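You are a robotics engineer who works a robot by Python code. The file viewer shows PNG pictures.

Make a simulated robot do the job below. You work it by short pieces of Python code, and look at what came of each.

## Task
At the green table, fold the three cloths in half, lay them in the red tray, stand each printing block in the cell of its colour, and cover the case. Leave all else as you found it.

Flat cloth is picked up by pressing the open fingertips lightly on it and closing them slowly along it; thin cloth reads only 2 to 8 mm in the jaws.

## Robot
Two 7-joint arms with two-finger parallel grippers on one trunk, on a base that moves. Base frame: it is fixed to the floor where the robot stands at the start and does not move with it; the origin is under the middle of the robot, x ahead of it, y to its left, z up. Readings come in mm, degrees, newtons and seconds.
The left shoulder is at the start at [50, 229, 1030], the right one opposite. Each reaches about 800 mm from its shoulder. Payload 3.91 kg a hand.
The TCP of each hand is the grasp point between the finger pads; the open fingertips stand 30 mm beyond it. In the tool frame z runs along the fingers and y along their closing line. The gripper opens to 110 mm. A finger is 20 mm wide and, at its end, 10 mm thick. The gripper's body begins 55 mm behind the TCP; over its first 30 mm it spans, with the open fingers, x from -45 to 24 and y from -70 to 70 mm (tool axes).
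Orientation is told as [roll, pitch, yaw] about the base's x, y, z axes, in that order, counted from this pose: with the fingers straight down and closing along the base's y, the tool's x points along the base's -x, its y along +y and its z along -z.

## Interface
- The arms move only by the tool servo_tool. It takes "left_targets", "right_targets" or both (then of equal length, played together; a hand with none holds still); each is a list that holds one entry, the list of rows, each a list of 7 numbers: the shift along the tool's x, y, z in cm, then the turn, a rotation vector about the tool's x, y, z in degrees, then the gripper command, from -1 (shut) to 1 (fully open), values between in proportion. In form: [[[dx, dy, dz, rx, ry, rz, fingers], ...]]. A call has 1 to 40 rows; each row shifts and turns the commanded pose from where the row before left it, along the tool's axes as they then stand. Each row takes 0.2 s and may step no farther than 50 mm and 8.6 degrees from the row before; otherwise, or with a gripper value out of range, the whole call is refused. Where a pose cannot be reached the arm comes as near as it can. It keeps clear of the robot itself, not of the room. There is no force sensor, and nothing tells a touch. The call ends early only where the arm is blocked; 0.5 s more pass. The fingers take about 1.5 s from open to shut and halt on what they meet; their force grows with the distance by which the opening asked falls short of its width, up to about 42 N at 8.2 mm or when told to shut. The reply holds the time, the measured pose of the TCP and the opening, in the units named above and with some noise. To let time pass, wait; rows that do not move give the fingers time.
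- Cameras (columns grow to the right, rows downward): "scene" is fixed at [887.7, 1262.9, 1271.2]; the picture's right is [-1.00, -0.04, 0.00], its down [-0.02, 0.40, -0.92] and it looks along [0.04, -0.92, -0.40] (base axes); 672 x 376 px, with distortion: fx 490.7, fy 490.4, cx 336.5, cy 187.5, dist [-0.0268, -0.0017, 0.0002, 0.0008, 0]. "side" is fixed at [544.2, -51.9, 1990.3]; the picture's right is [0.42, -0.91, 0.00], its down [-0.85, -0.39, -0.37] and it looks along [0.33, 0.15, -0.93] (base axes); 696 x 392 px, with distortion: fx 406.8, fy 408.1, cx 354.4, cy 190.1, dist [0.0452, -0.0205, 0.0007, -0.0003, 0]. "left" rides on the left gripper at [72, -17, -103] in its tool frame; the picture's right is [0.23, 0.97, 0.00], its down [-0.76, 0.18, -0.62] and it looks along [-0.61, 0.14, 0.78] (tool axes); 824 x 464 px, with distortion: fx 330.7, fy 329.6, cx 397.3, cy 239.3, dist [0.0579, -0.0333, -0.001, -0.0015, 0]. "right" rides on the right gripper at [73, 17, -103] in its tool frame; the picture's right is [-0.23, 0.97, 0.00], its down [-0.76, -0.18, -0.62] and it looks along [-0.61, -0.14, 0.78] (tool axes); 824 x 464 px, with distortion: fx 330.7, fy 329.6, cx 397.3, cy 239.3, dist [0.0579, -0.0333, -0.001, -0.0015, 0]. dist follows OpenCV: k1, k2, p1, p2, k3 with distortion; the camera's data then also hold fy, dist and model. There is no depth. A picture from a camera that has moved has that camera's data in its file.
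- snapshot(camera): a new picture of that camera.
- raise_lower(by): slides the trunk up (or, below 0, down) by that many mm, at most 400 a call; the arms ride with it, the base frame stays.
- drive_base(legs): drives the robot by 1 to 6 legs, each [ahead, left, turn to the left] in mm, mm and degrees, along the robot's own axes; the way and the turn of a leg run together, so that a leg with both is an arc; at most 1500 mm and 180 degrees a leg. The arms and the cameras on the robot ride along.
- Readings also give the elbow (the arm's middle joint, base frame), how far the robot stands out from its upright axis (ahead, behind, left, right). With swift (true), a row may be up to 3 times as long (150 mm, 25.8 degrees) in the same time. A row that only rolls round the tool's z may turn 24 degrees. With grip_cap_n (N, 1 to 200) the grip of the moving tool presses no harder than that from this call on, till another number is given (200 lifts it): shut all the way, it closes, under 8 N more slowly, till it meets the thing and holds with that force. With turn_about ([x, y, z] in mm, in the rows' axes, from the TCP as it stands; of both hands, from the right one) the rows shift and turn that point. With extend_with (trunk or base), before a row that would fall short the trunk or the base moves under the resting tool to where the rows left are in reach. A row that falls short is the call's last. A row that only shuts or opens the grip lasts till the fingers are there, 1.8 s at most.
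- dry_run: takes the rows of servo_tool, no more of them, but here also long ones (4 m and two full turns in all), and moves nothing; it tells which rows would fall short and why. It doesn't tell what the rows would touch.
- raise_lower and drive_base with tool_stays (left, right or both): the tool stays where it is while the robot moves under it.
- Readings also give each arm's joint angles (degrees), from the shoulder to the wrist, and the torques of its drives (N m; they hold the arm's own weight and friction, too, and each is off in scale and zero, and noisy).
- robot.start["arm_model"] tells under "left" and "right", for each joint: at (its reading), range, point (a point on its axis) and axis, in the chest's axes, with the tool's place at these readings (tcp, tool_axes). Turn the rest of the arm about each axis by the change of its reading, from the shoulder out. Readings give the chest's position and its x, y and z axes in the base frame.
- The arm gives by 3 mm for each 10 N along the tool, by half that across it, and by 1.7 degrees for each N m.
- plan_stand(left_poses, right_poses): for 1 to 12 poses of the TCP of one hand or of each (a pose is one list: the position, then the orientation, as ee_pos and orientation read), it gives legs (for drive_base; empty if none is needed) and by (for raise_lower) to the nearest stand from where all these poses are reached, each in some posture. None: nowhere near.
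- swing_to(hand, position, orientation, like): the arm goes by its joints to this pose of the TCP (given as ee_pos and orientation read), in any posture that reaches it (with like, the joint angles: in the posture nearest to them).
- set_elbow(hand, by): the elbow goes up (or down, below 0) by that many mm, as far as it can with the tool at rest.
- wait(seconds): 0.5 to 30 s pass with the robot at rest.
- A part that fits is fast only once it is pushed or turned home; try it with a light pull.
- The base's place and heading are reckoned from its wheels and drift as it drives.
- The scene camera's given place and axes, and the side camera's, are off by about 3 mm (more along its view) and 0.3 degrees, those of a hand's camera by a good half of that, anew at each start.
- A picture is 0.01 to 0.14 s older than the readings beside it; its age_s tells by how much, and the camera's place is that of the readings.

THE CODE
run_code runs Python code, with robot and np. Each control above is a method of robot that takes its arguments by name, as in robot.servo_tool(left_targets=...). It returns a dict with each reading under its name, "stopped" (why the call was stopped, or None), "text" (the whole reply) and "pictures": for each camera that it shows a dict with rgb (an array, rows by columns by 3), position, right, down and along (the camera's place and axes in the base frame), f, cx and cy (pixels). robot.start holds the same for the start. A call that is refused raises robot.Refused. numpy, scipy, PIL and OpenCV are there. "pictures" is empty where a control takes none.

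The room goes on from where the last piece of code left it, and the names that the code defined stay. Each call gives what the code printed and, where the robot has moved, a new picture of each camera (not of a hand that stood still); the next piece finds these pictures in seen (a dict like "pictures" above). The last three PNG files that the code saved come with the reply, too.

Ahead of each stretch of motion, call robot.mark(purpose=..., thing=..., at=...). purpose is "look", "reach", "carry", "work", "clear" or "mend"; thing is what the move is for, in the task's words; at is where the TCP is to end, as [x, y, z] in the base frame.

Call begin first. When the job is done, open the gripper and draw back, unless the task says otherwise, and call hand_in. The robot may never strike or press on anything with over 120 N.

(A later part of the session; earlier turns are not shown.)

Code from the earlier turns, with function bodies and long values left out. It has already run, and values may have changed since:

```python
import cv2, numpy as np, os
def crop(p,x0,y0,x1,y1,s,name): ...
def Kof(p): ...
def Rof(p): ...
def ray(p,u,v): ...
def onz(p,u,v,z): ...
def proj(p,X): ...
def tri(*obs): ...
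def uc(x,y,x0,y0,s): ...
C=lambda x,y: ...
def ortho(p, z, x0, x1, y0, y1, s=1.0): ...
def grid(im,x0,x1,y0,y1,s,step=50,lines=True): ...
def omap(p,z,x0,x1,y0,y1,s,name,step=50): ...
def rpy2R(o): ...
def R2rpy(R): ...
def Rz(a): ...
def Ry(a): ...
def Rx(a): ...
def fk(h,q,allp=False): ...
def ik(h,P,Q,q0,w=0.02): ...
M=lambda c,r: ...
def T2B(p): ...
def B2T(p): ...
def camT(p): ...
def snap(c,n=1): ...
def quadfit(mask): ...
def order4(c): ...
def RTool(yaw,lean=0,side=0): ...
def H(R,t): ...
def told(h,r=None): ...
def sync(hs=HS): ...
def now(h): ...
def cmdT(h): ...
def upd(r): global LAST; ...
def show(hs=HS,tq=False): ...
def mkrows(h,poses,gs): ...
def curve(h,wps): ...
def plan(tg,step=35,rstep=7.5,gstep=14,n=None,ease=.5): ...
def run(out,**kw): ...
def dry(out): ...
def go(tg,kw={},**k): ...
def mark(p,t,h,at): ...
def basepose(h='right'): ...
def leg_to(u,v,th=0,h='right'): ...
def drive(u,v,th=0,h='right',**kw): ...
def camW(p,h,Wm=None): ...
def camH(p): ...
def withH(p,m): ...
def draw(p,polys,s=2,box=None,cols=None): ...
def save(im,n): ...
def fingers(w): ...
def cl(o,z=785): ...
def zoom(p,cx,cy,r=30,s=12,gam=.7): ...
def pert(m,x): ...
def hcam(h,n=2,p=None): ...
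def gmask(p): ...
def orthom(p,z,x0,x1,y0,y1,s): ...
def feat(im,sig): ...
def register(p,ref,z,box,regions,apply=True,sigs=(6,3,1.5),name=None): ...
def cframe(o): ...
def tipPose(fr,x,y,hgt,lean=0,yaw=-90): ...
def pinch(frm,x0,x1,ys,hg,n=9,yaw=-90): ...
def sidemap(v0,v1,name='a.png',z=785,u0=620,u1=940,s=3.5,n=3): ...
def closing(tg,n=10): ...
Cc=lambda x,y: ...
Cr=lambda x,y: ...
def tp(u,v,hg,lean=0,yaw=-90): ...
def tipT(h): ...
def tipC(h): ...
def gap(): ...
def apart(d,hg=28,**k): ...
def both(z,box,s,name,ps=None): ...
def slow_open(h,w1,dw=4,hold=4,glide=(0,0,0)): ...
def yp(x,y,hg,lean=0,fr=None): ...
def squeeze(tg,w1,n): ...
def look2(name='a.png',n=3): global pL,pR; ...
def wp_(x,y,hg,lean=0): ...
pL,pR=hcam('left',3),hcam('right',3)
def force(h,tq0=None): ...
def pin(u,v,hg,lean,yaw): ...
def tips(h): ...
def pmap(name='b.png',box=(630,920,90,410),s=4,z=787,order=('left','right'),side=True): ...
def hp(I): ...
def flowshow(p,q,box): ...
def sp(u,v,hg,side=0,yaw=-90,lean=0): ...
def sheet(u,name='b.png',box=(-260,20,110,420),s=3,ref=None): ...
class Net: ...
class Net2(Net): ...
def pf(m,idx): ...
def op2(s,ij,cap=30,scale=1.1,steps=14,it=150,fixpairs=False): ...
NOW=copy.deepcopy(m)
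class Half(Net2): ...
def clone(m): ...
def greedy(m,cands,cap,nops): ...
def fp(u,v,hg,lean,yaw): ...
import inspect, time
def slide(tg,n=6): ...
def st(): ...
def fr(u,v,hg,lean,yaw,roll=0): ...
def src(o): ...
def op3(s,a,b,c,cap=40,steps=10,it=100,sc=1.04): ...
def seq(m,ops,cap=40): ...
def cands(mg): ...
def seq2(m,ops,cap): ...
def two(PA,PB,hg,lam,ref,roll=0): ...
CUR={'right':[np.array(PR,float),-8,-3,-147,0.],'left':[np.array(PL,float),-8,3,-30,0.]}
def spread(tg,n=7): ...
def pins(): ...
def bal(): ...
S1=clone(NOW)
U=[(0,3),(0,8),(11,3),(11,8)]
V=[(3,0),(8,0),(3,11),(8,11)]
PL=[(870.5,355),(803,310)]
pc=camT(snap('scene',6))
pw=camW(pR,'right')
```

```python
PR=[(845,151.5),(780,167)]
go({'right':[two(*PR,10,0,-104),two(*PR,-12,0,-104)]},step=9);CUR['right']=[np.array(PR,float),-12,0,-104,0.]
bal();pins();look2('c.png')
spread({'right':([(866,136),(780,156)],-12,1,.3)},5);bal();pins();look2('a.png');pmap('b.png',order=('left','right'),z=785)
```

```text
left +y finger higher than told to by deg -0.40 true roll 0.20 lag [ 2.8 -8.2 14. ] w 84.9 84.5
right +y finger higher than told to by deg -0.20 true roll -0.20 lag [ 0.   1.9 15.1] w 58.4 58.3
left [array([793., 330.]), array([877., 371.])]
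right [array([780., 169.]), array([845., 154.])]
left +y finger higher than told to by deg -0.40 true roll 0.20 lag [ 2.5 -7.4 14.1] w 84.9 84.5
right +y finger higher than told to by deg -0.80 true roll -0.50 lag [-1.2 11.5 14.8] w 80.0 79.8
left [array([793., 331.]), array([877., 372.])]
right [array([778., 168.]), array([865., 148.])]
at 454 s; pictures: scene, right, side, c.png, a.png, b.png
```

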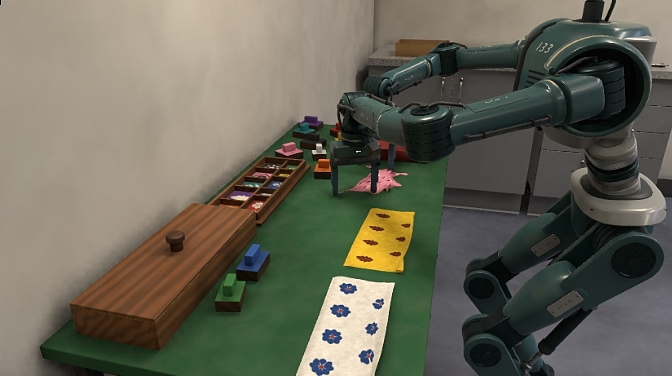

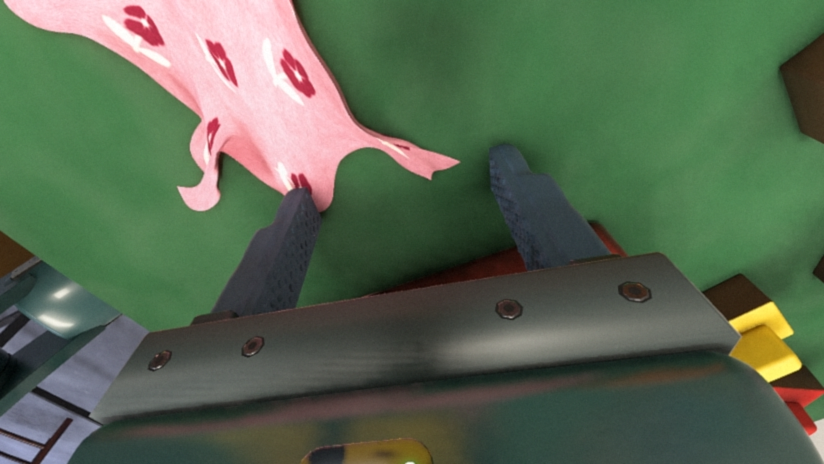

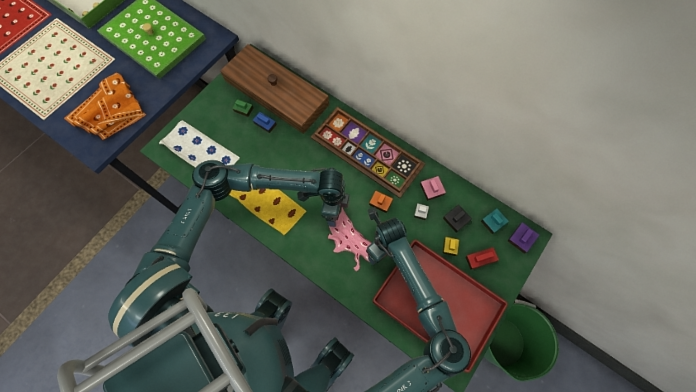

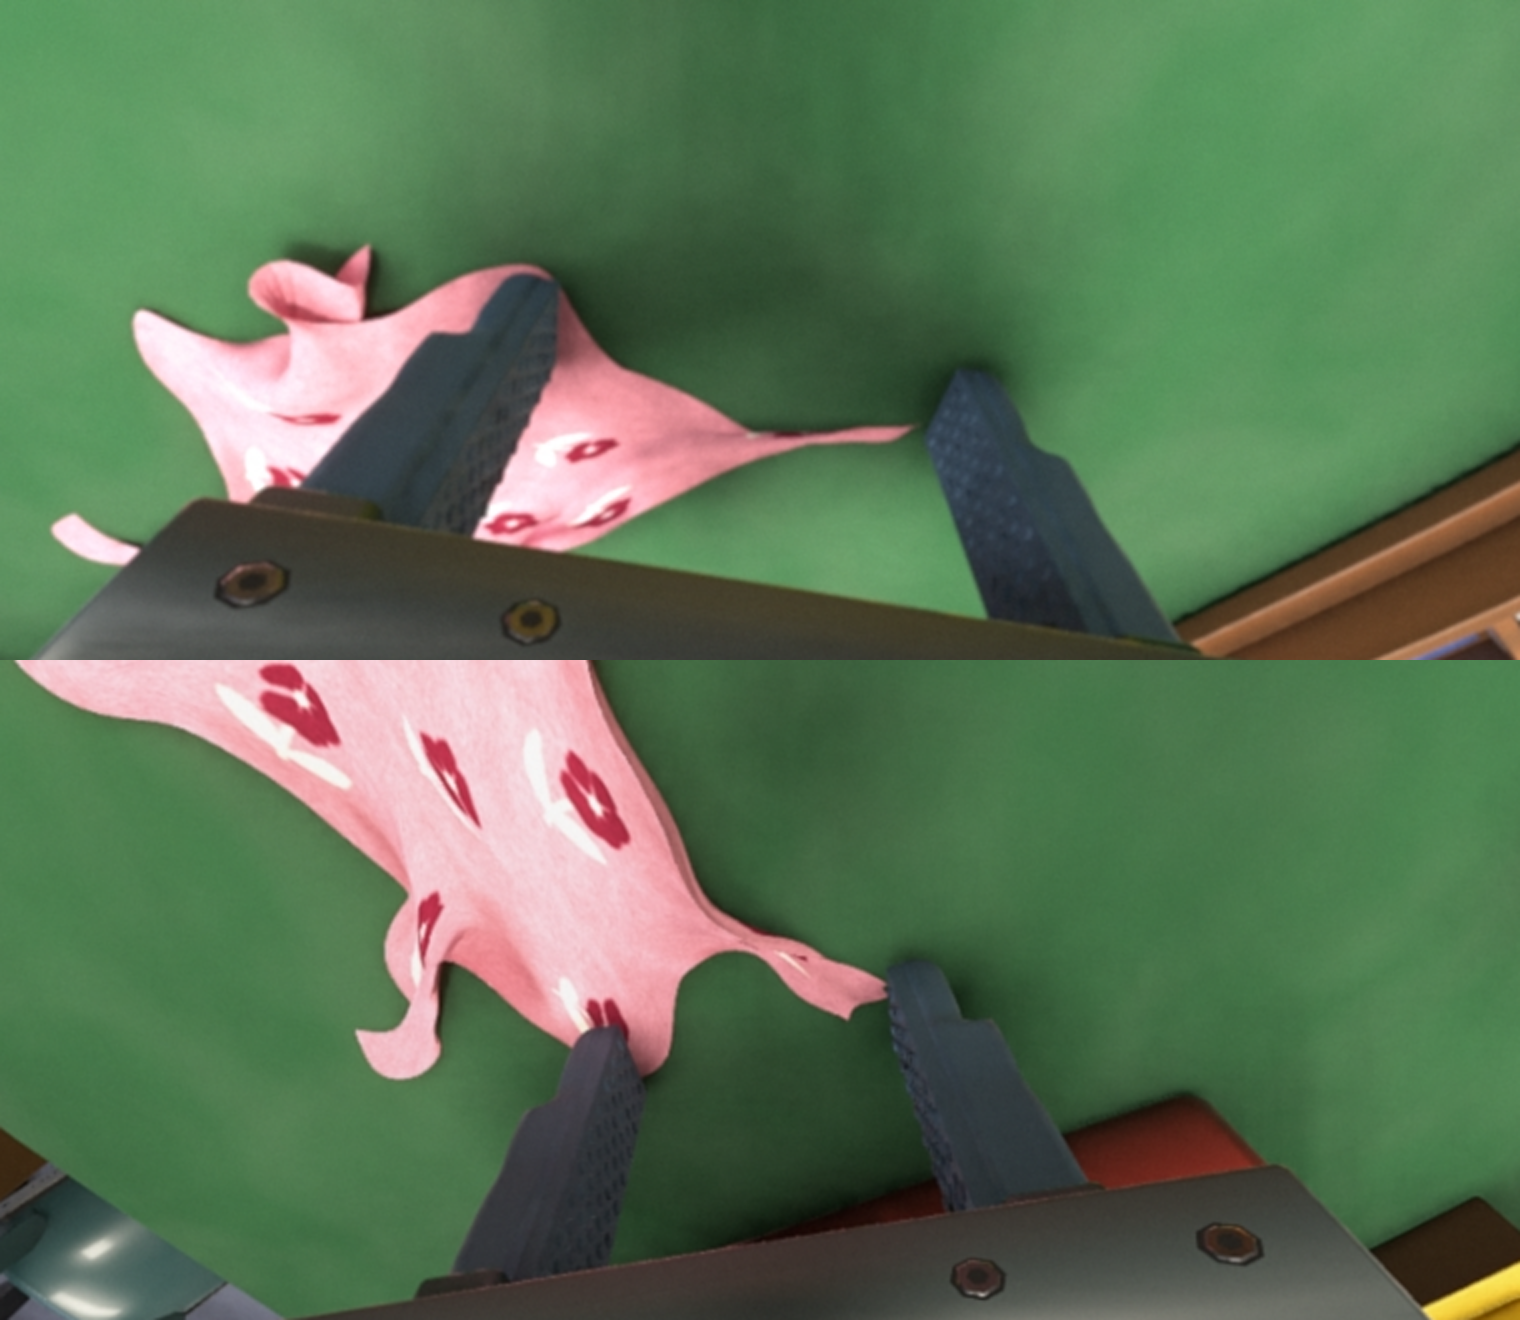

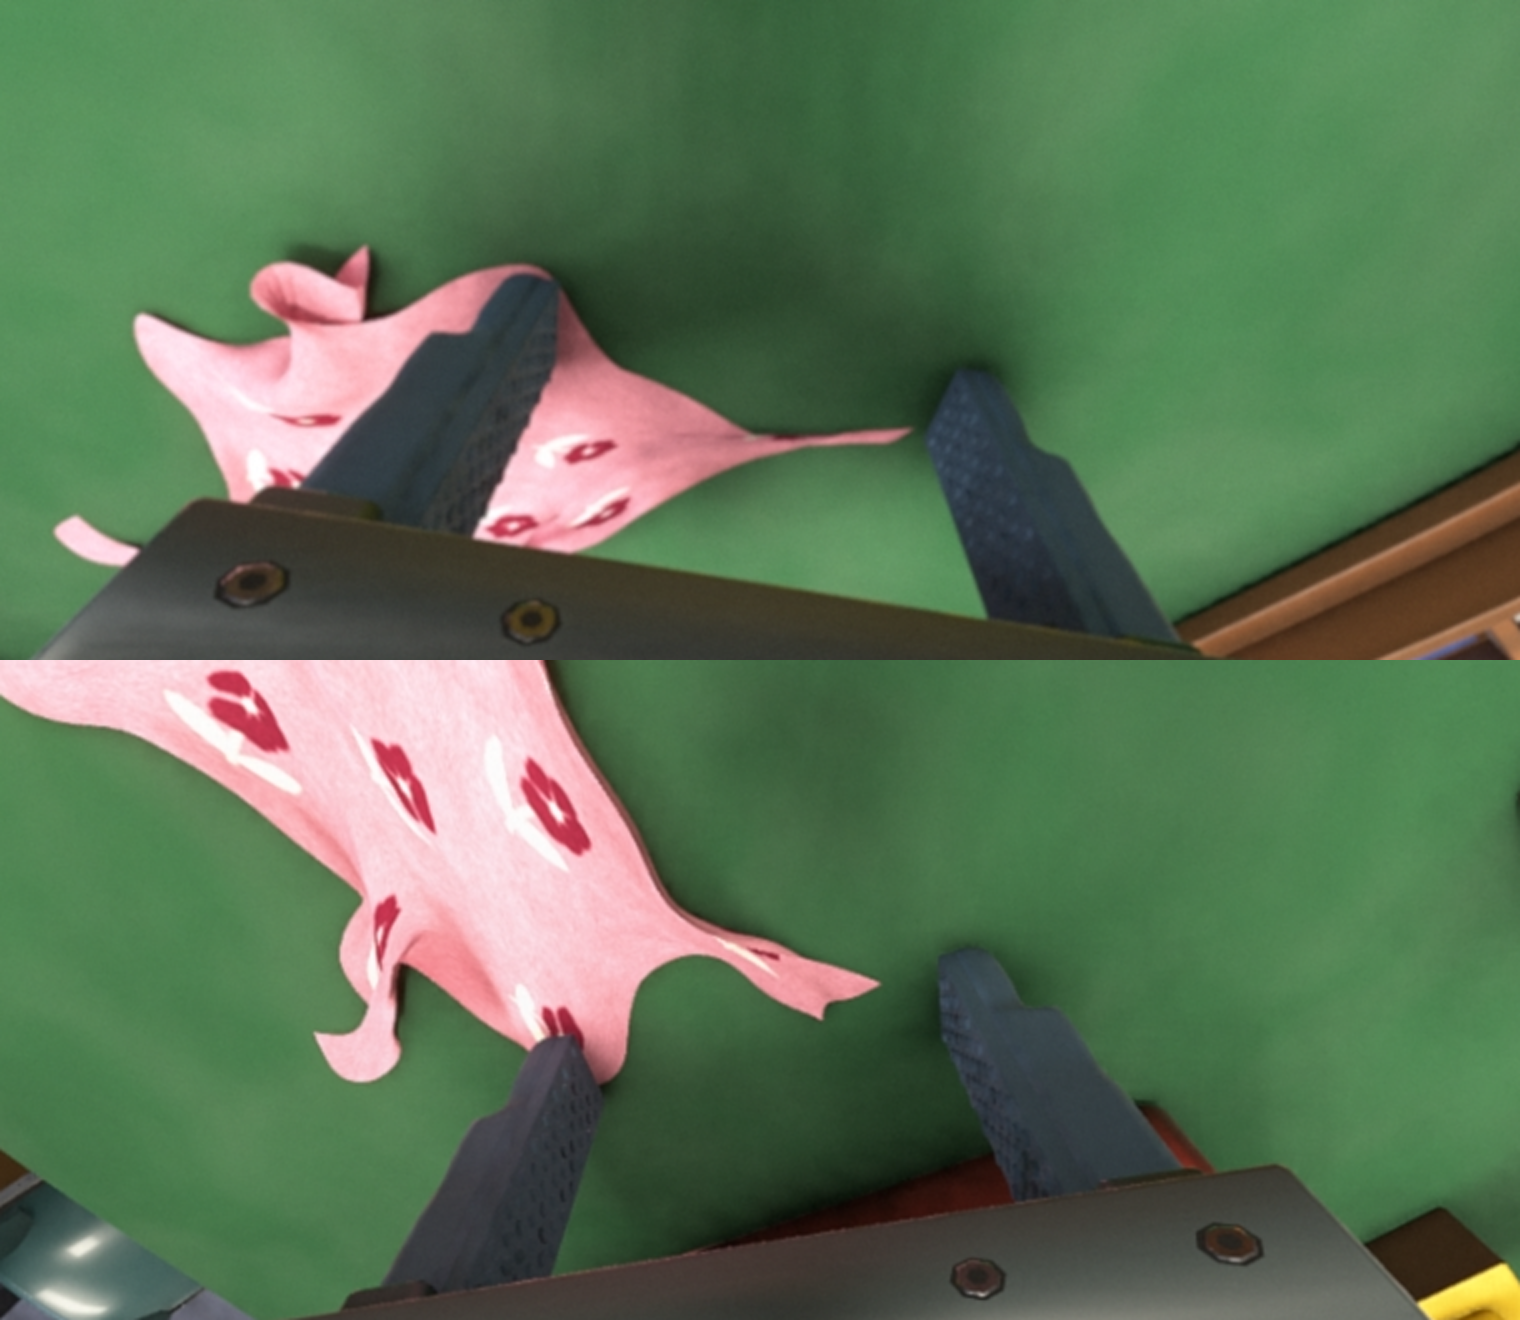

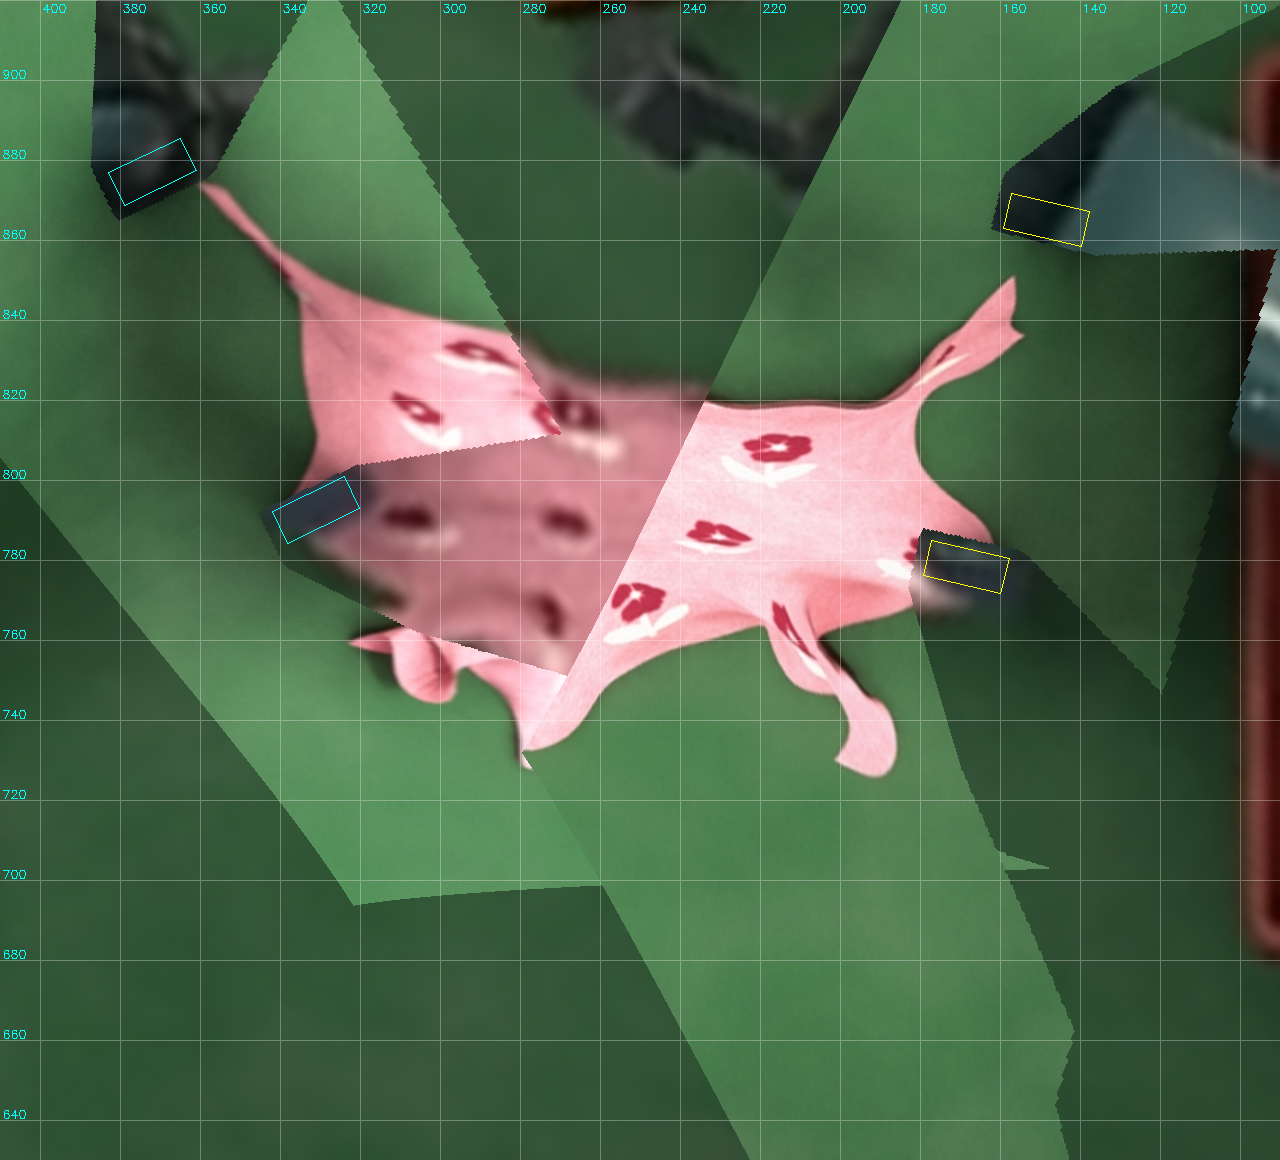

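```python
def pull(s,A,B,cap=25,sc=1.03,steps=12,it=150):
    ia=np.array([s.I(*a) for a in A]);ib=np.array([s.I(*a) for a in B]);idx=np.r_[ia,ib];p0=s.x[idx].copy()
    ca,cb=s.x[ia].mean(0),s.x[ib].mean(0);e=(cb-ca)/np.linalg.norm(cb-ca);L=np.linalg.norm(s.X[ia].mean(0)-s.X[ib].mean(0))*sc;c=(ca+cb)/2
    tg=np.r_[(s.x[ia]-ca)*.3+c-e*L/2,(s.x[ib]-cb)*.3+c+e*L/2]
    for t in np.arange(1,steps+1)/steps: s.step(idx,p0+(tg-p0)*t,cap,it)
    s.step(idx,tg,0,it)
def rowpull(s,r0,r1): pull(s,[(i,0) for i in range(r0,r1+1)],[(i,11) for i in range(r0,r1+1)])
def part(s,ij,su,sv,cap,steps=12,it=150):
    idx=np.array([s.I(*a) for a in ij]);p0=s.x[idx].copy();X=s.X[idx]*[1,-1];A=(X-X.mean(0))*[su,sv];B=p0-p0.mean(0)
    th=np.arctan2((A[:,0]*B[:,1]-A[:,1]*B[:,0]).sum(),(A*B).sum());tg=A@np.array([[np.cos(th),np.sin(th)],[-np.sin(th),np.cos(th)]])+p0.mean(0)
    for t in np.arange(1,steps+1)/steps: s.step(idx,p0+(tg-p0)*t,cap,it)
    s.step(idx,tg,0,it)
m=clone(S1);ims=[]
for r in ((4,7),(8,11),(0,3)): rowpull(m,*r);ims.append(m.img(str(r)))
m1=clone(S1);rowpull(m1,0,11);ims.append(m1.img('rope'));ims.append(ims[-1]);rows=[np.hstack(ims)]
for base,cap in ((m,15),(m1,15),(m1,30)):
    ims=[]
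    for su in (.6,.7,.8,.9,1.05):
        q=clone(base);part(q,U,su,1.03,cap);ims.append(q.img('U%.1f'%su))
    rows.append(np.hstack(ims))
save(np.vstack(rows),'a.png')
```

```text
at 454 s; pictures: a.png
```

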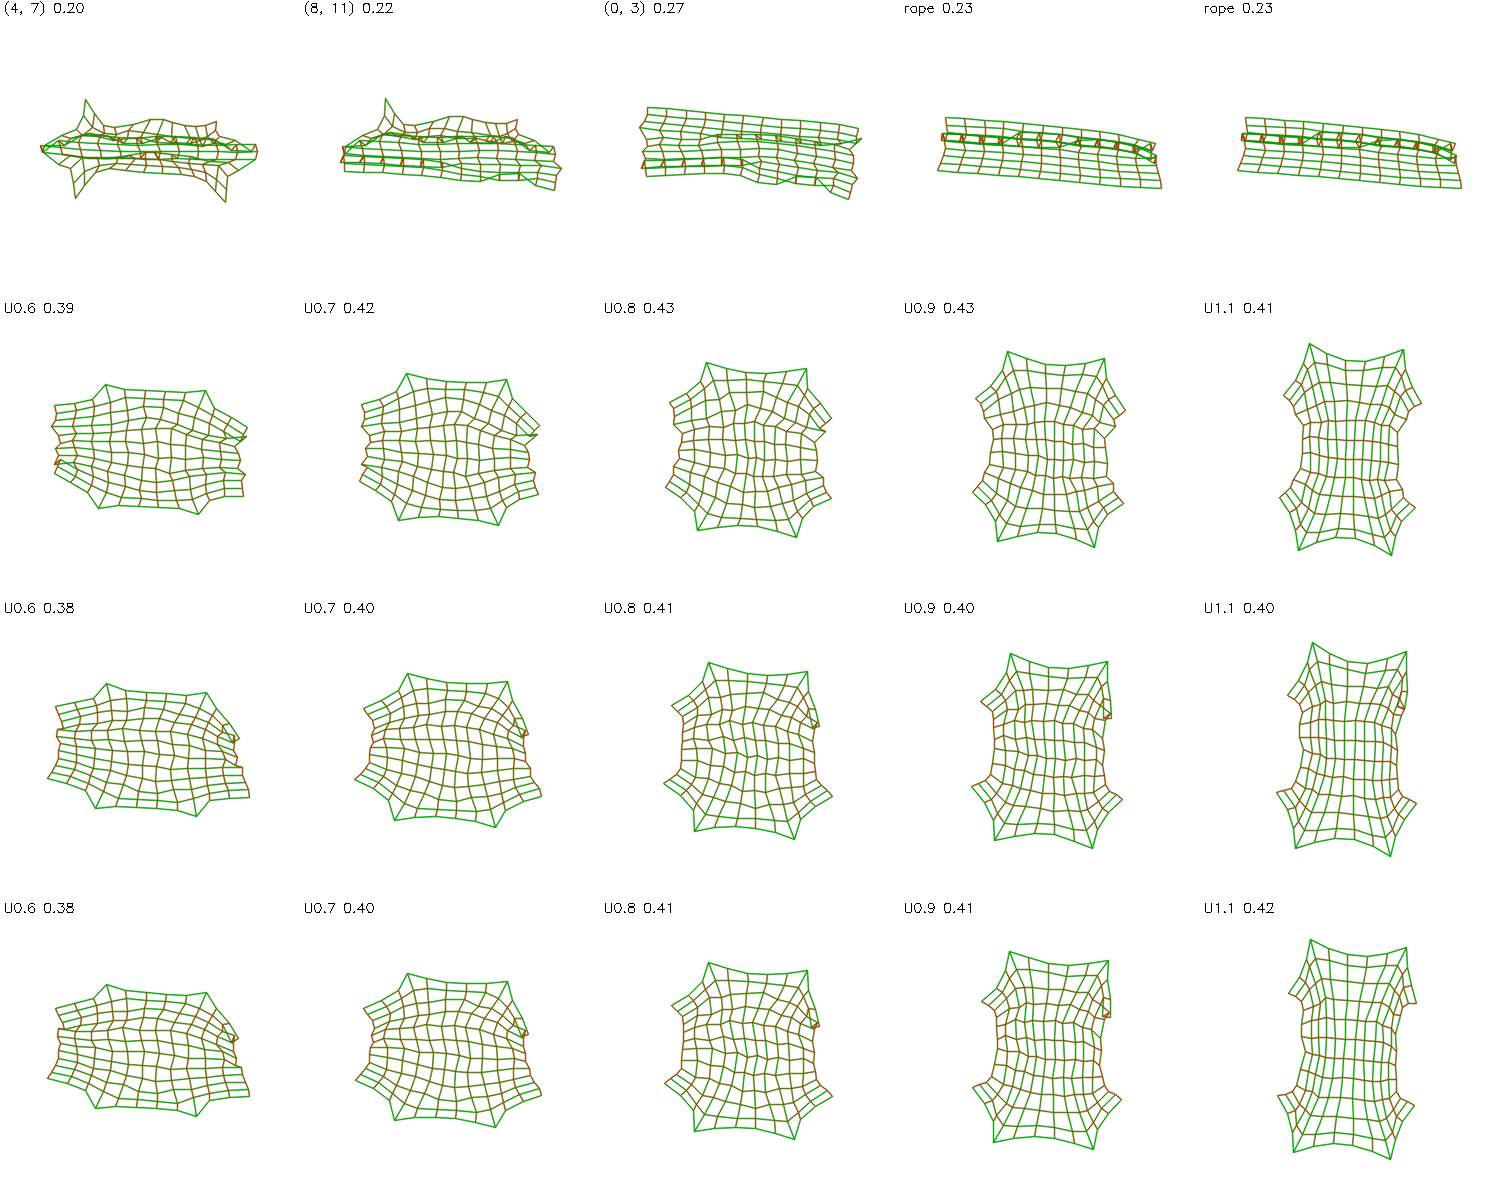

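```python
import scipy.linalg as sla
class Net3(Net2):
    KL=150.
    def step(s,idx,tg,cap=1e3,it=14):
        x0=s.x.copy();N=len(x0);lm=s.rmin*s.L0;E0,E1=s.E.T;cap=np.broadcast_to(np.asarray(cap,float),(len(idx),));KP=50.
        def ev(x,hess=False):
            L,d=s.len(x);e=L-s.r;t=np.clip(s.k*e,-s.fc,s.ft);o=np.maximum(L-s.L0,0);c=np.minimum(L-lm,0)
            m=x-x0;q=np.sqrt((m*m).sum(1)+.1);p=x[idx]-tg;qp=np.sqrt((p*p).sum(1)+1e-9);w=np.minimum(KP*qp,cap)
            en=(t*e-t*t/2/s.k).sum()+.5*s.KL*(o*o).sum()+.5*s.kc*(c*c).sum()+s.mu*q.sum()+(w*qp-w*w/2/KP).sum()
            if not hess: return en
            T=t+s.KL*o+s.kc*c;n=d/L[:,None];v=n*T[:,None];g=np.zeros_like(x)
            for a in(0,1): g[:,a]=np.bincount(E0,v[:,a],N)-np.bincount(E1,v[:,a],N)
            g+=s.mu*m/q[:,None];g[idx]+=p*(w/qp)[:,None]
            ka=np.where(np.abs(e)<1e-9,s.k,np.abs(t)/np.maximum(np.abs(e),1e-9))*np.where((t>-s.fc)&(t<s.ft),1,.5)+s.KL*(L>s.L0-.02)+s.kc*(c<0);kt=np.maximum(T/L,0)
            B=(ka-kt)[:,None,None]*n[:,:,None]*n[:,None,:]+kt[:,None,None]*np.eye(2)
            Hm=np.bincount(s.hi,(B[:,None]*np.array([1,1,-1,-1])[None,:,None,None]).ravel(),4*N*N).reshape(2*N,2*N)
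            dg=s.mu/q+1e-4;dg[idx]+=w/qp;Hm[np.arange(2*N),np.arange(2*N)]+=np.repeat(dg,2)
            return en,g,Hm
        if not hasattr(s,'hi'):
            a=np.stack([E0,E1,E0,E1],1)[:,:,None,None]*2+np.arange(2)[:,None];b=np.stack([E0,E1,E1,E0],1)[:,:,None,None]*2+np.arange(2)[None,:];s.hi=(a*2*N+b).ravel()
        x=x0.copy();bw=2*(s.n+1)+1
        for k in range(it):
            en,g,Hm=ev(x,True);ab=np.array([np.r_[np.zeros(u),np.diagonal(Hm,u)] for u in range(bw,-1,-1)]);dx=-sla.solveh_banded(ab,g.ravel(),check_finite=False).reshape(-1,2);a=1.
            while a>1e-3 and ev(x+a*dx)>en: a*=.5
            x=x+a*dx
            if np.abs(dx).max()<.05: break
        s.x=x;L=s.len(x)[0];s.r=np.clip(L-np.clip(s.k*(L-s.r),-s.fc,s.ft)/s.k,lm,s.L0)
def as3(m):
    c=clone(m);c.__class__=Net3;return c
def opn(s,ij,cap,sc=1.08,steps=14,it=12):
    idx=np.array([s.I(*a) for a in ij]);p0=s.x[idx].copy();X=s.X[idx]*[1,-1];A=X-X.mean(0);B=p0-p0.mean(0)
    th=np.arctan2((A[:,0]*B[:,1]-A[:,1]*B[:,0]).sum(),(A*B).sum());tg=sc*A@np.array([[np.cos(th),np.sin(th)],[-np.sin(th),np.cos(th)]])+p0.mean(0)
    for t in np.r_[np.arange(1,steps+1)/steps,1,1]: s.step(idx,p0+(tg-p0)*t,cap,it)
    s.step(idx,tg,0,it*2)
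t0=time.time();m=as3(S1);ims=[]
T8=[[(5,5),(5,0),(0,5)],[(6,6),(6,11),(11,6)],[(5,6),(5,11),(0,6)],[(6,5),(6,0),(11,5)],[(0,0),(0,5),(5,0)],[(11,11),(11,6),(6,11)],[(0,11),(0,6),(5,11)],[(11,0),(11,5),(6,0)]]
for o in T8: opn(m,o,100);ims.append(m.img(''))
print(time.time()-t0)
for ops,cap in (((U,V),20),((U,V),40)):
    m=as3(S1)
    for o in ops: opn(m,o,cap);ims.append(m.img(str(cap)))
save(np.vstack([np.hstack(ims[i:i+4]) for i in (0,4,8)]),'a.png')
```

```text
0.4903426170349121
at 454 s; pictures: a.png
```

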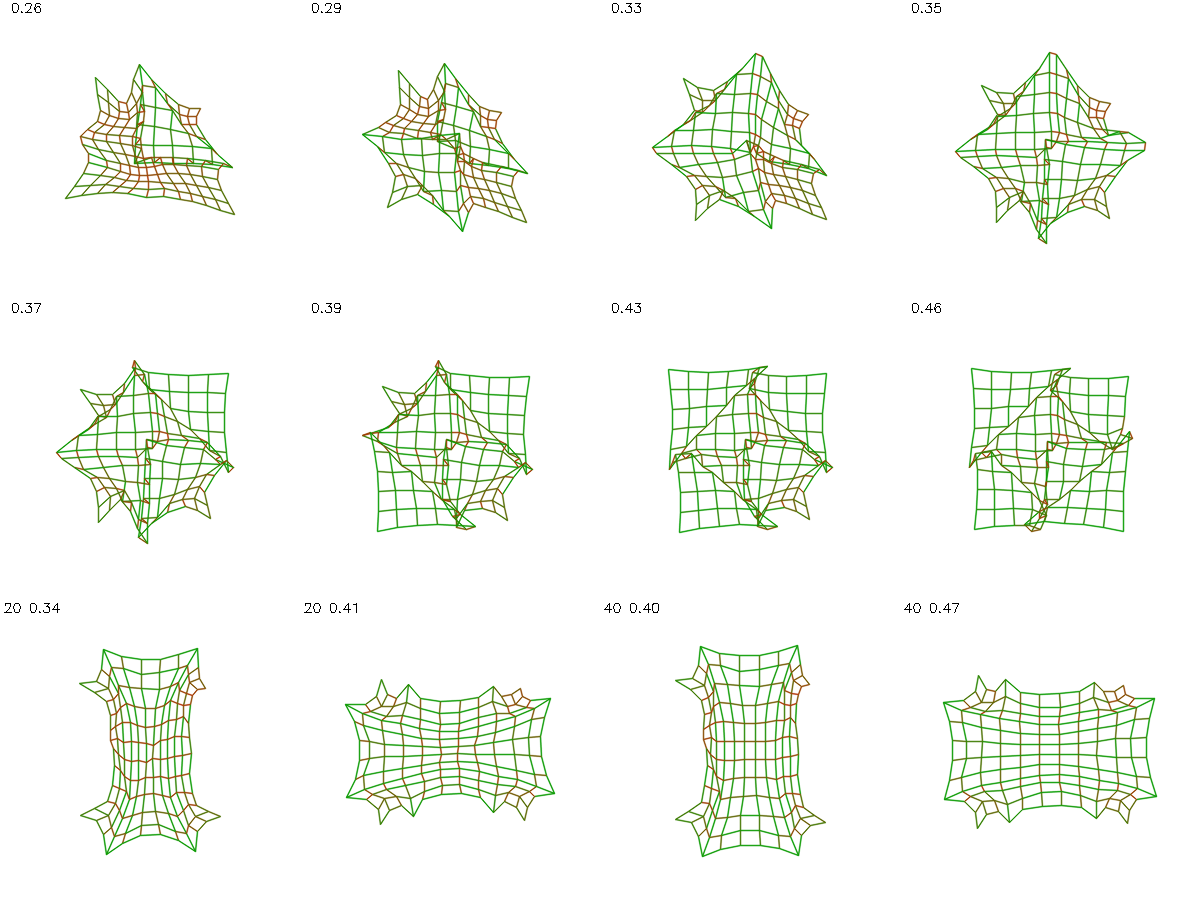

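```python
LM0=[((0,250),(728,178)),((38,219),(764,200)),((38,156),(771,237)),((38,94),(772,261)),((0,110),(733,258)),((0,190),(766,216)),((100,219),(820,209)),((100,156),(823,235)),((100,94),(827,257)),((100,31),(825,272)),((162,219),(862,215)),((162,156),(874,238)),((162,94),(868,260)),((162,31),(858,286)),((250,250),(870,147)),((250,110),(900,265)),((250,170),(890,220)),((250,0),(875,357)),((0,0),(770,312)),((125,250),(836,197)),((125,0),(836,297)),((60,250),(780,187)),((60,0),(797,285))]
Mf=[(100,31),(100,94),(100,156),(100,219),(38,94),(38,156),(38,219),(0,110),(162,219),(162,31),(162,94),(225,94)]
obs=np.array([(790,307),(790,266),(787,227),(780,180),(769,271),(772,249),(765,210),(729,270),(804,213),(818,304),(812,264),(832,290)],float)
def mk(LM,fc,mu,rmin=.33,k=.7,kc=.1):
    m=as3(NOW);m.fc=fc;m.ft=1.;m.mu=mu;m.rmin=rmin;m.k=k;m.kc=kc;m.setx(np.array([a for a,b in LM],float),np.array([b for a,b in LM],float));return m
def replay(m):
    idx=np.array([m.I(5,1),m.I(5,10),m.I(11,0),m.I(11,11)]);p0=m.x[idx].copy()
    path=np.array([[(0,0),(0,0),(0,0),(0,0)],[(-6,6),(-21,-16),(1,6),(2,4)],[(-28,28),(-40,-30),(0,4),(-5,6)],[(-40,47),(-54,-37),(0,8),(-20,8)]],float)
    for a in range(3):
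        for t in np.arange(1,7)/6: m.step(idx,p0+path[a]+(path[a+1]-path[a])*t,[200,200,20,5],10)
    return m
res=[]
for fc in (.01,.05,.15,.4):
    line=[]
    for mu in (.002,.01,.03,.08,.2):
        m=mk(LM0,fc,mu);off=m.at(Mf);m=replay(m);e=m.at(Mf)-obs;line.append('%5.1f/%5.1f'%(np.sqrt((e**2).sum(1).mean()),e[4:8,0].mean()))
    print(fc,*line)
```

```text
0.01   8.4/ -3.7   8.6/ -0.5   9.4/  1.4  11.1/  2.8  16.4/  3.1
0.05  10.1/-10.3   9.7/ -8.4   9.5/ -2.8  11.5/  1.6  16.8/  2.5
0.15  16.5/-24.2  15.6/-22.4  13.4/-16.0  12.8/ -2.9  17.8/  1.3
0.4  20.6/-31.2  20.3/-30.6  19.0/-27.8  16.2/-18.4  19.4/ -1.4
at 454 s; pictures: none, as the robot has not moved
```

```python
LM2=[((0,250),(728,193)),((38,219),(765,211)),((38,156),(772,250)),((38,94),(769,272)),((0,110),(733,278)),((0,190),(762,226)),((100,219),(781,177)),((100,156),(786,230)),((100,94),(790,267)),((100,31),(791,307)),((162,219),(808,215)),((162,156),(820,240)),((162,94),(816,267)),((162,31),(818,306)),((225,94),(832,290)),((250,250),(851,157)),((250,110),(838,275)),((250,170),(832,218)),((250,0),(874,360)),((0,0),(755,322)),((115,250),(780,161)),((120,0),(790,341)),((60,250),(768,195)),((60,0),(768,312)),((190,0),(835,334)),((190,250),(815,181))]
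S2=mk(LM2,.02,.008);S2.step(np.array([0]),S2.x[[0]],0)
def cands2():
    out=[]
    for w0 in (0,1,3,5,6):
        for (a,b) in [(0,11),(1,10),(1,6),(5,10),(3,8),(0,5),(6,11)]:
            o=[(a,w0),(a,w0+5),(b,w0),(b,w0+5)]
            if any(p in((0,0),(0,11),(11,0),(11,11)) for p in o): continue
            out+=[o,[(j,i) for i,j in o]]
    return out
def greedy3(m,cs,cap,n):
    ims=[m.img('start')]
    for k in range(n):
        best=None
        for c in cs:
            q=clone(m);opn(q,c,cap,1.08,8,8);a=q.area()
            if best is None or a>best[0]: best=(a,c,q)
        m=best[2];print(k,round(best[0],3),best[1]);ims.append(m.img(str(k)))
    return np.hstack(ims)
t0=time.time();rows=[greedy3(clone(S2),cands2(),60,4)];print(time.time()-t0)
def clampop(m,capF,row=11):
    pull(m,[(11,0)],[(11,11)],60,1.02,10,12)
    F=np.array([m.I(row,j) for j in range(12)]);Nn=np.array([m.I(0,0),m.I(0,11)]);idx=np.r_[F,Nn];p0=m.x[idx].copy()
    e=m.x[m.I(11,11)]-m.x[m.I(11,0)];e/=np.linalg.norm(e);n=np.array([e[1],-e[0]]);n*=np.sign((m.x.mean(0)-m.x[F].mean(0))@n);c=m.x[F].mean(0)
    tg=p0.copy();tg[-2]=c+n*row*23.3-e*128;tg[-1]=c+n*row*23.3+e*128;cap=np.r_[[capF]*12,150,150]
    for t in np.r_[np.arange(1,21)/20,1,1]:
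        T=p0+(tg-p0)*t;m.step(idx,T,cap,12)
    m.step(idx,tg,0,30);return m
rows.append(np.hstack([clampop(clone(S2),c).img('clamp %g'%c) for c in (2,4,8,16,40)]))
save(np.vstack(rows),'a.png')
```

```text
0 0.414 [(0, 5), (0, 10), (11, 5), (11, 10)]
1 0.533 [(1, 0), (1, 5), (10, 0), (10, 5)]
2 0.557 [(1, 6), (1, 11), (10, 6), (10, 11)]
3 0.563 [(0, 1), (0, 6), (11, 1), (11, 6)]
8.075893878936768
at 454 s; pictures: a.png
```

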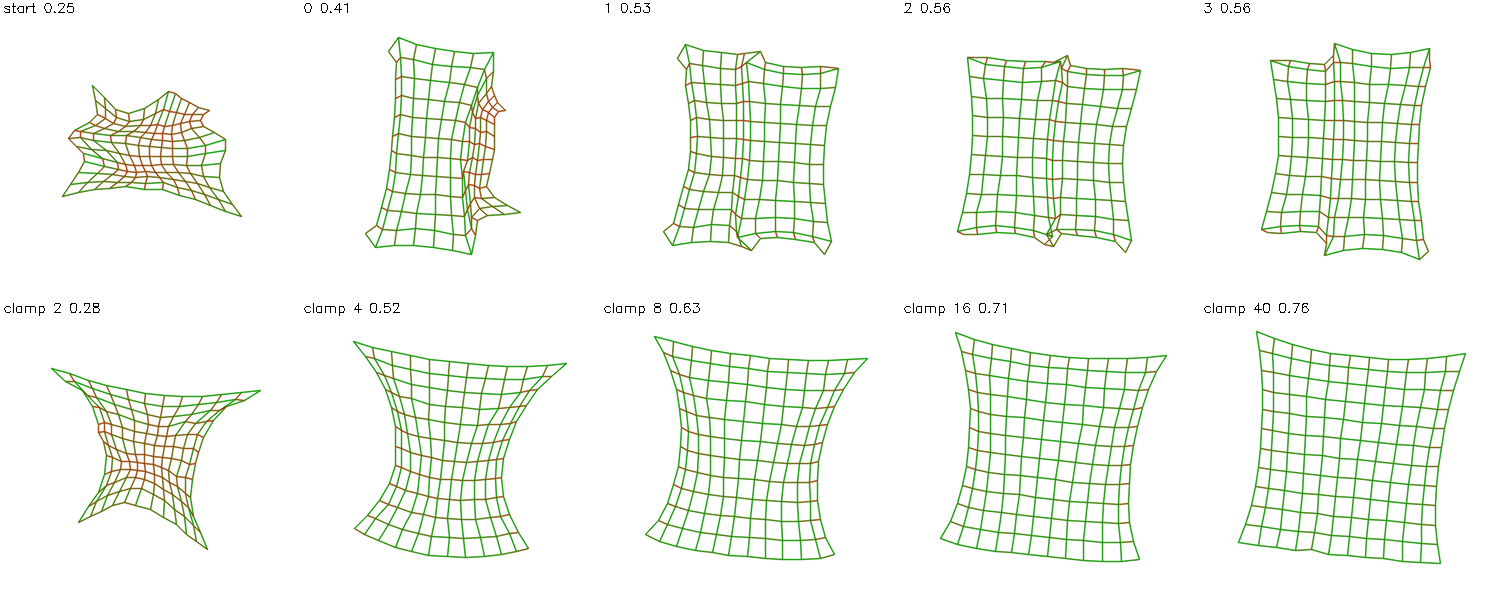

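```python
def halfnet(m,i0=5):
    c=clone(m);keep=(c.E//12>=i0).all(1);c.E=c.E[keep];c.L0=c.L0[keep];c.r=c.r[keep]
    if hasattr(c,'hi'): del c.hi
    c.i0=i0;return c
def harea(s):
    im=np.zeros((600,600),np.uint8);P=s.x[s.i0*12:];x=(s.x-P.mean(0)+300).reshape(12,12,2)
    for i in range(s.i0,11):
        for j in range(11):
            for t in ((x[i,j],x[i+1,j],x[i,j+1]),(x[i+1,j+1],x[i+1,j],x[i,j+1])): cv2.fillConvexPoly(im,np.int32(np.array(t)*16),1,shift=4)
    return im.sum()/62500,cv2.contourArea(cv2.convexHull(np.float32(P)))/62500
def himg(s,txt):
    c=clone(s);c.x[:s.i0*12]=s.x[s.i0*12:].mean(0);c.area=lambda:0;im=c.img('');im[:20]=255;cv2.putText(im,txt+' %.2f %.2f'%harea(s),(3,12),0,.45,(0,0,0));return im
def dFA(s,cap,grow=0,jm=0,depth=118):
    idx=np.array([s.I(11,0),s.I(11,11),s.I(s.i0,jm),s.I(s.i0,11-jm)]);p0=s.x[idx].copy();e=p0[1]-p0[0];L=np.linalg.norm(e);e/=L;n=np.array([e[1],-e[0]]);n*=np.sign((p0[2]-p0[0])@n);c=(p0[0]+p0[1])/2
    w=(125-22.7*jm)*1.03;tg=np.array([p0[0]-e*grow/2,p0[1]+e*grow/2,c+n*depth-e*w,c+n*depth+e*w])
    for t in np.r_[np.arange(1,17)/16,1,1]: s.step(idx,p0+(tg-p0)*t,[300,300,cap,cap],12)
    s.step(idx,tg,0,30);return s
rows=[]
for i0 in (6,5):
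    b=halfnet(S2,i0);pull(b,[(11,0)],[(11,11)],60,1.02,10,12);print(np.linalg.norm(b.x[b.I(11,0)]-b.x[b.I(11,11)]))
    rows.append(np.hstack([himg(b,'pulled')]+[himg(dFA(clone(b),c,g,jm),f'c{c} g{g} j{jm}') for c,g,jm in ((15,0,0),(30,0,0),(60,0,0),(30,14,0))]))
    rows.append(np.hstack([himg(dFA(clone(b),c,g,jm),f'c{c} g{g} j{jm}') for c,g,jm in ((15,0,1),(30,0,1),(60,0,1),(60,14,1),(60,14,0))]))
save(np.vstack(rows),'a.png')
```

```text
233.5799927513814
234.2507949820886
at 454 s; pictures: a.png
```

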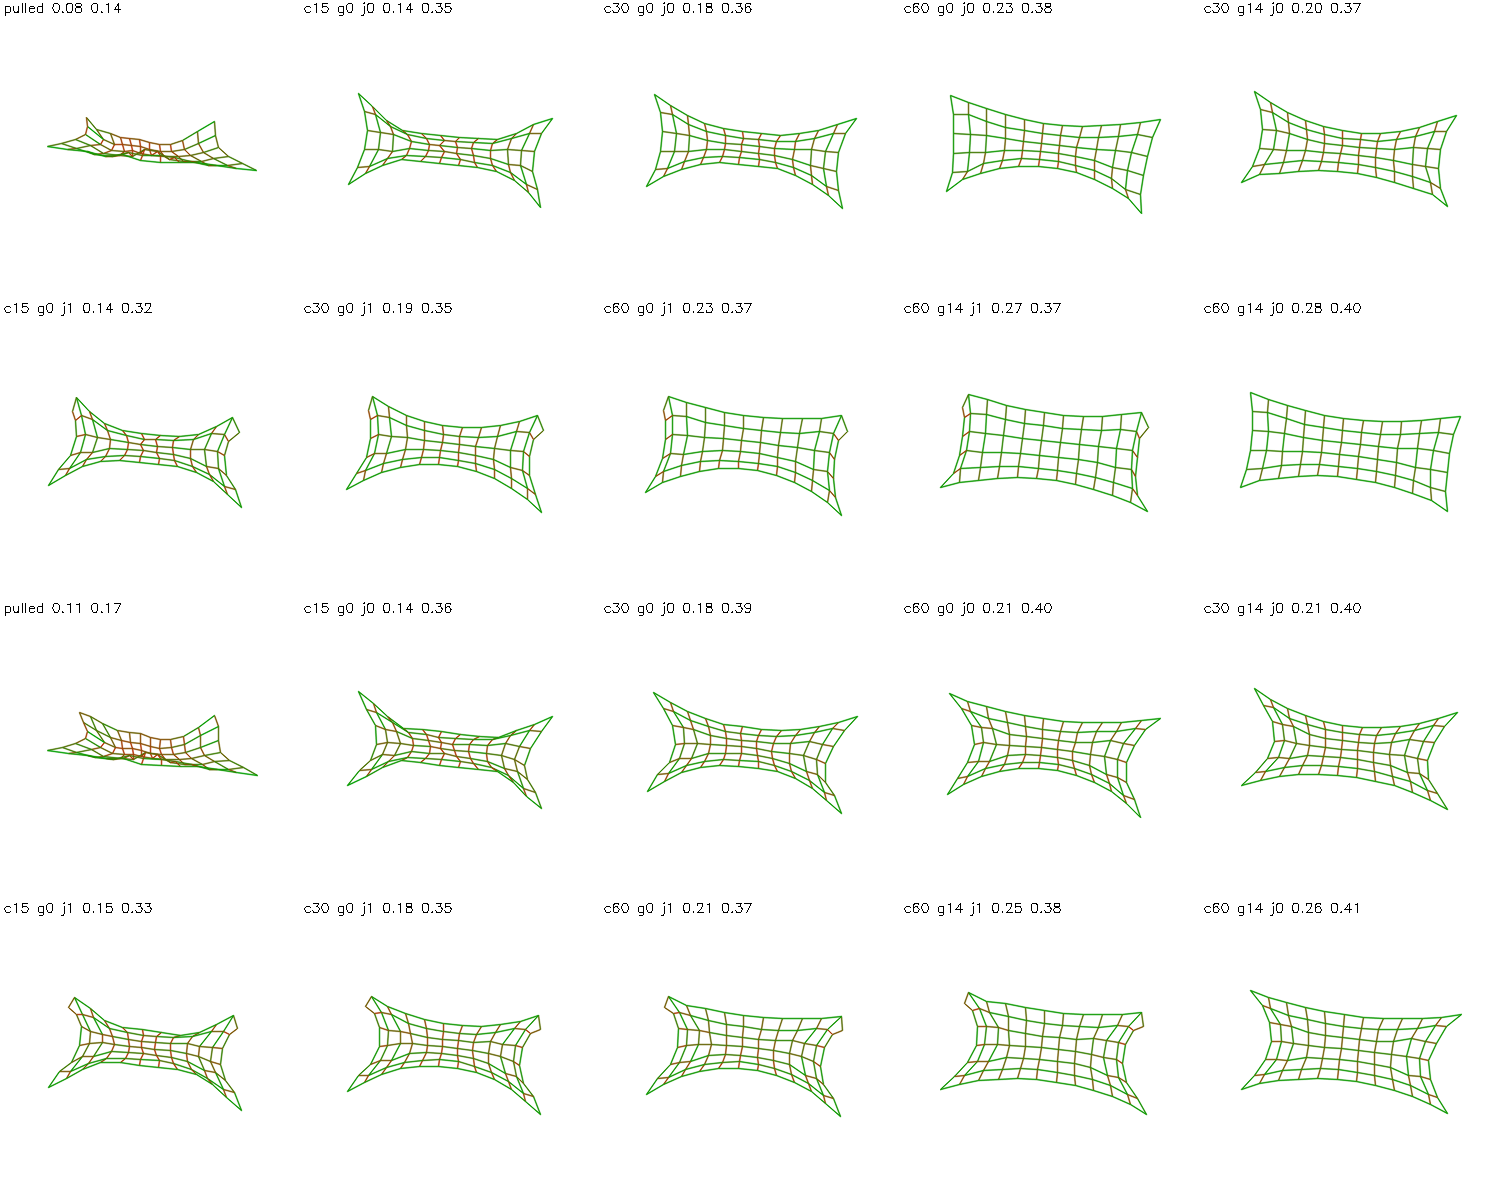

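```python
def dU(s,j0,j1,cap,i1=11,capS=150):
    idx=np.array([s.I(i1,j0),s.I(i1,j1),s.I(s.i0,j0),s.I(s.i0,j1)]);p0=s.x[idx].copy();e=p0[1]-p0[0];L=np.linalg.norm(e);e/=L;n=np.array([e[1],-e[0]]);n*=np.sign((p0[2]-p0[0])@n);c=(p0[0]+p0[1])/2
    w=min(59,(j1-j0)*22.73*.52);d=(i1-s.i0)*22.73*1.04;tg=np.array([p0[0],p0[1],c+n*d-e*w,c+n*d+e*w])
    for t in np.r_[np.arange(1,15)/14,1,1]: s.step(idx,p0+(tg-p0)*t,[capS,capS,cap,cap],12)
    s.step(idx,tg,0,30);return s
rows=[]
for i0 in (6,5):
    for cap in (15,40):
        b=halfnet(S2,i0);pull(b,[(11,0)],[(11,11)],60,1.02,10,12)
        a=dU(clone(b),3,8,cap);ims=[himg(a,'mid c%d'%cap)]
        ims.append(himg(dU(a,0,5,cap),'+L'));ims.append(himg(dU(a,6,11,cap),'+R'))
        a=dU(clone(b),0,5,cap);ims.append(himg(a,'L'));ims.append(himg(dU(a,6,11,cap),'+R'))
        rows.append(np.hstack(ims))
save(np.vstack(rows),'a.png')
```

```text
at 454 s; pictures: a.png
```

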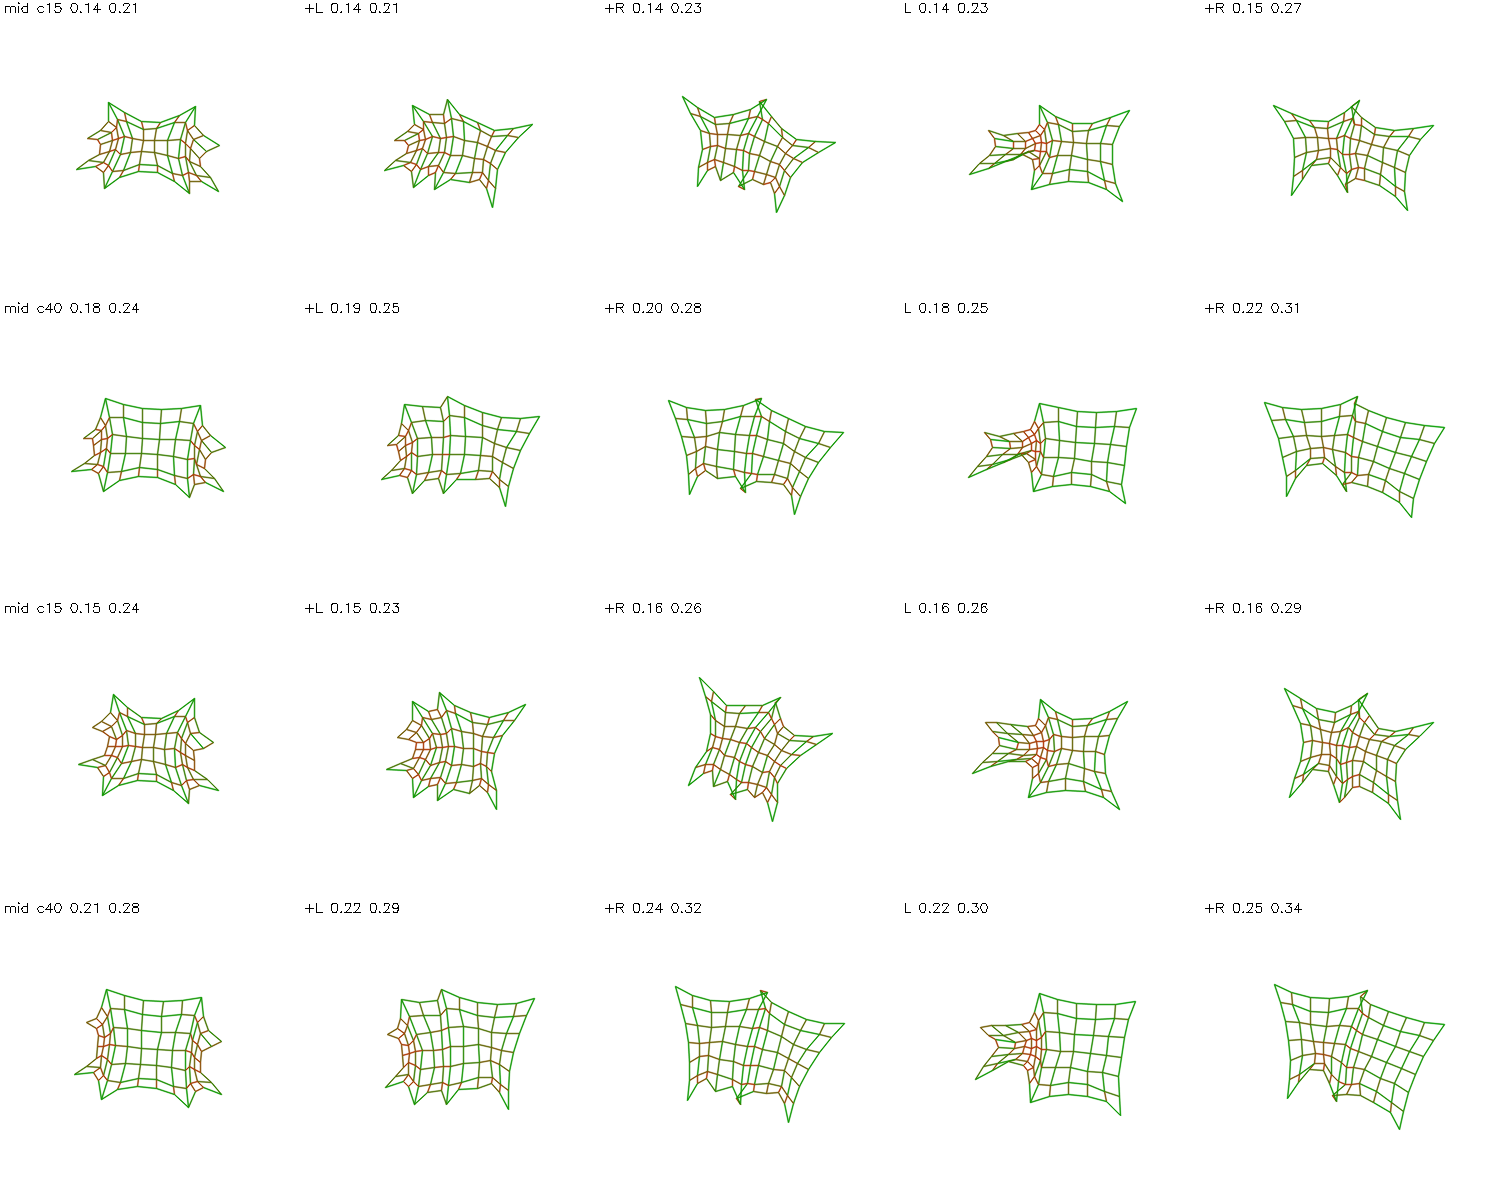

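```python
rows=[]
for cap in (30,60,120):
    m=clone(S2);opn(m,U,cap);ims=[m.img('U c%d'%cap)]
    for i0 in (6,5):
        b=halfnet(m,i0);pull(b,[(11,0)],[(11,11)],60,1.02,10,12)
        ims+=[himg(dFA(clone(b),cap/2,0,0),'dFA')]
    m2=clone(m);opn(m2,V,cap);ims.append(m2.img('V'))
    b=halfnet(m2,6);pull(b,[(11,0)],[(11,11)],60,1.02,10,12);ims+=[himg(dFA(clone(b),cap/2,0,0),'dFA')]
    rows.append(np.hstack(ims))
m=clone(S2);ims=[]
for o in ([(6,0),(10,1),(6,11),(10,10)],[(5,0),(1,1),(5,11),(1,10)],[(6,0),(10,1),(6,11),(10,10)]):
    opn(m,o,60);ims.append(m.img('sh'))
m=clone(S2)
for o in ([(6,0),(9,2),(6,11),(9,9)],[(5,0),(2,2),(5,11),(2,9)]):
    opn(m,o,60);ims.append(m.img('sh2'))
rows.append(np.hstack(ims))
save(np.vstack(rows),'a.png')
```

```text
at 454 s; pictures: a.png
```

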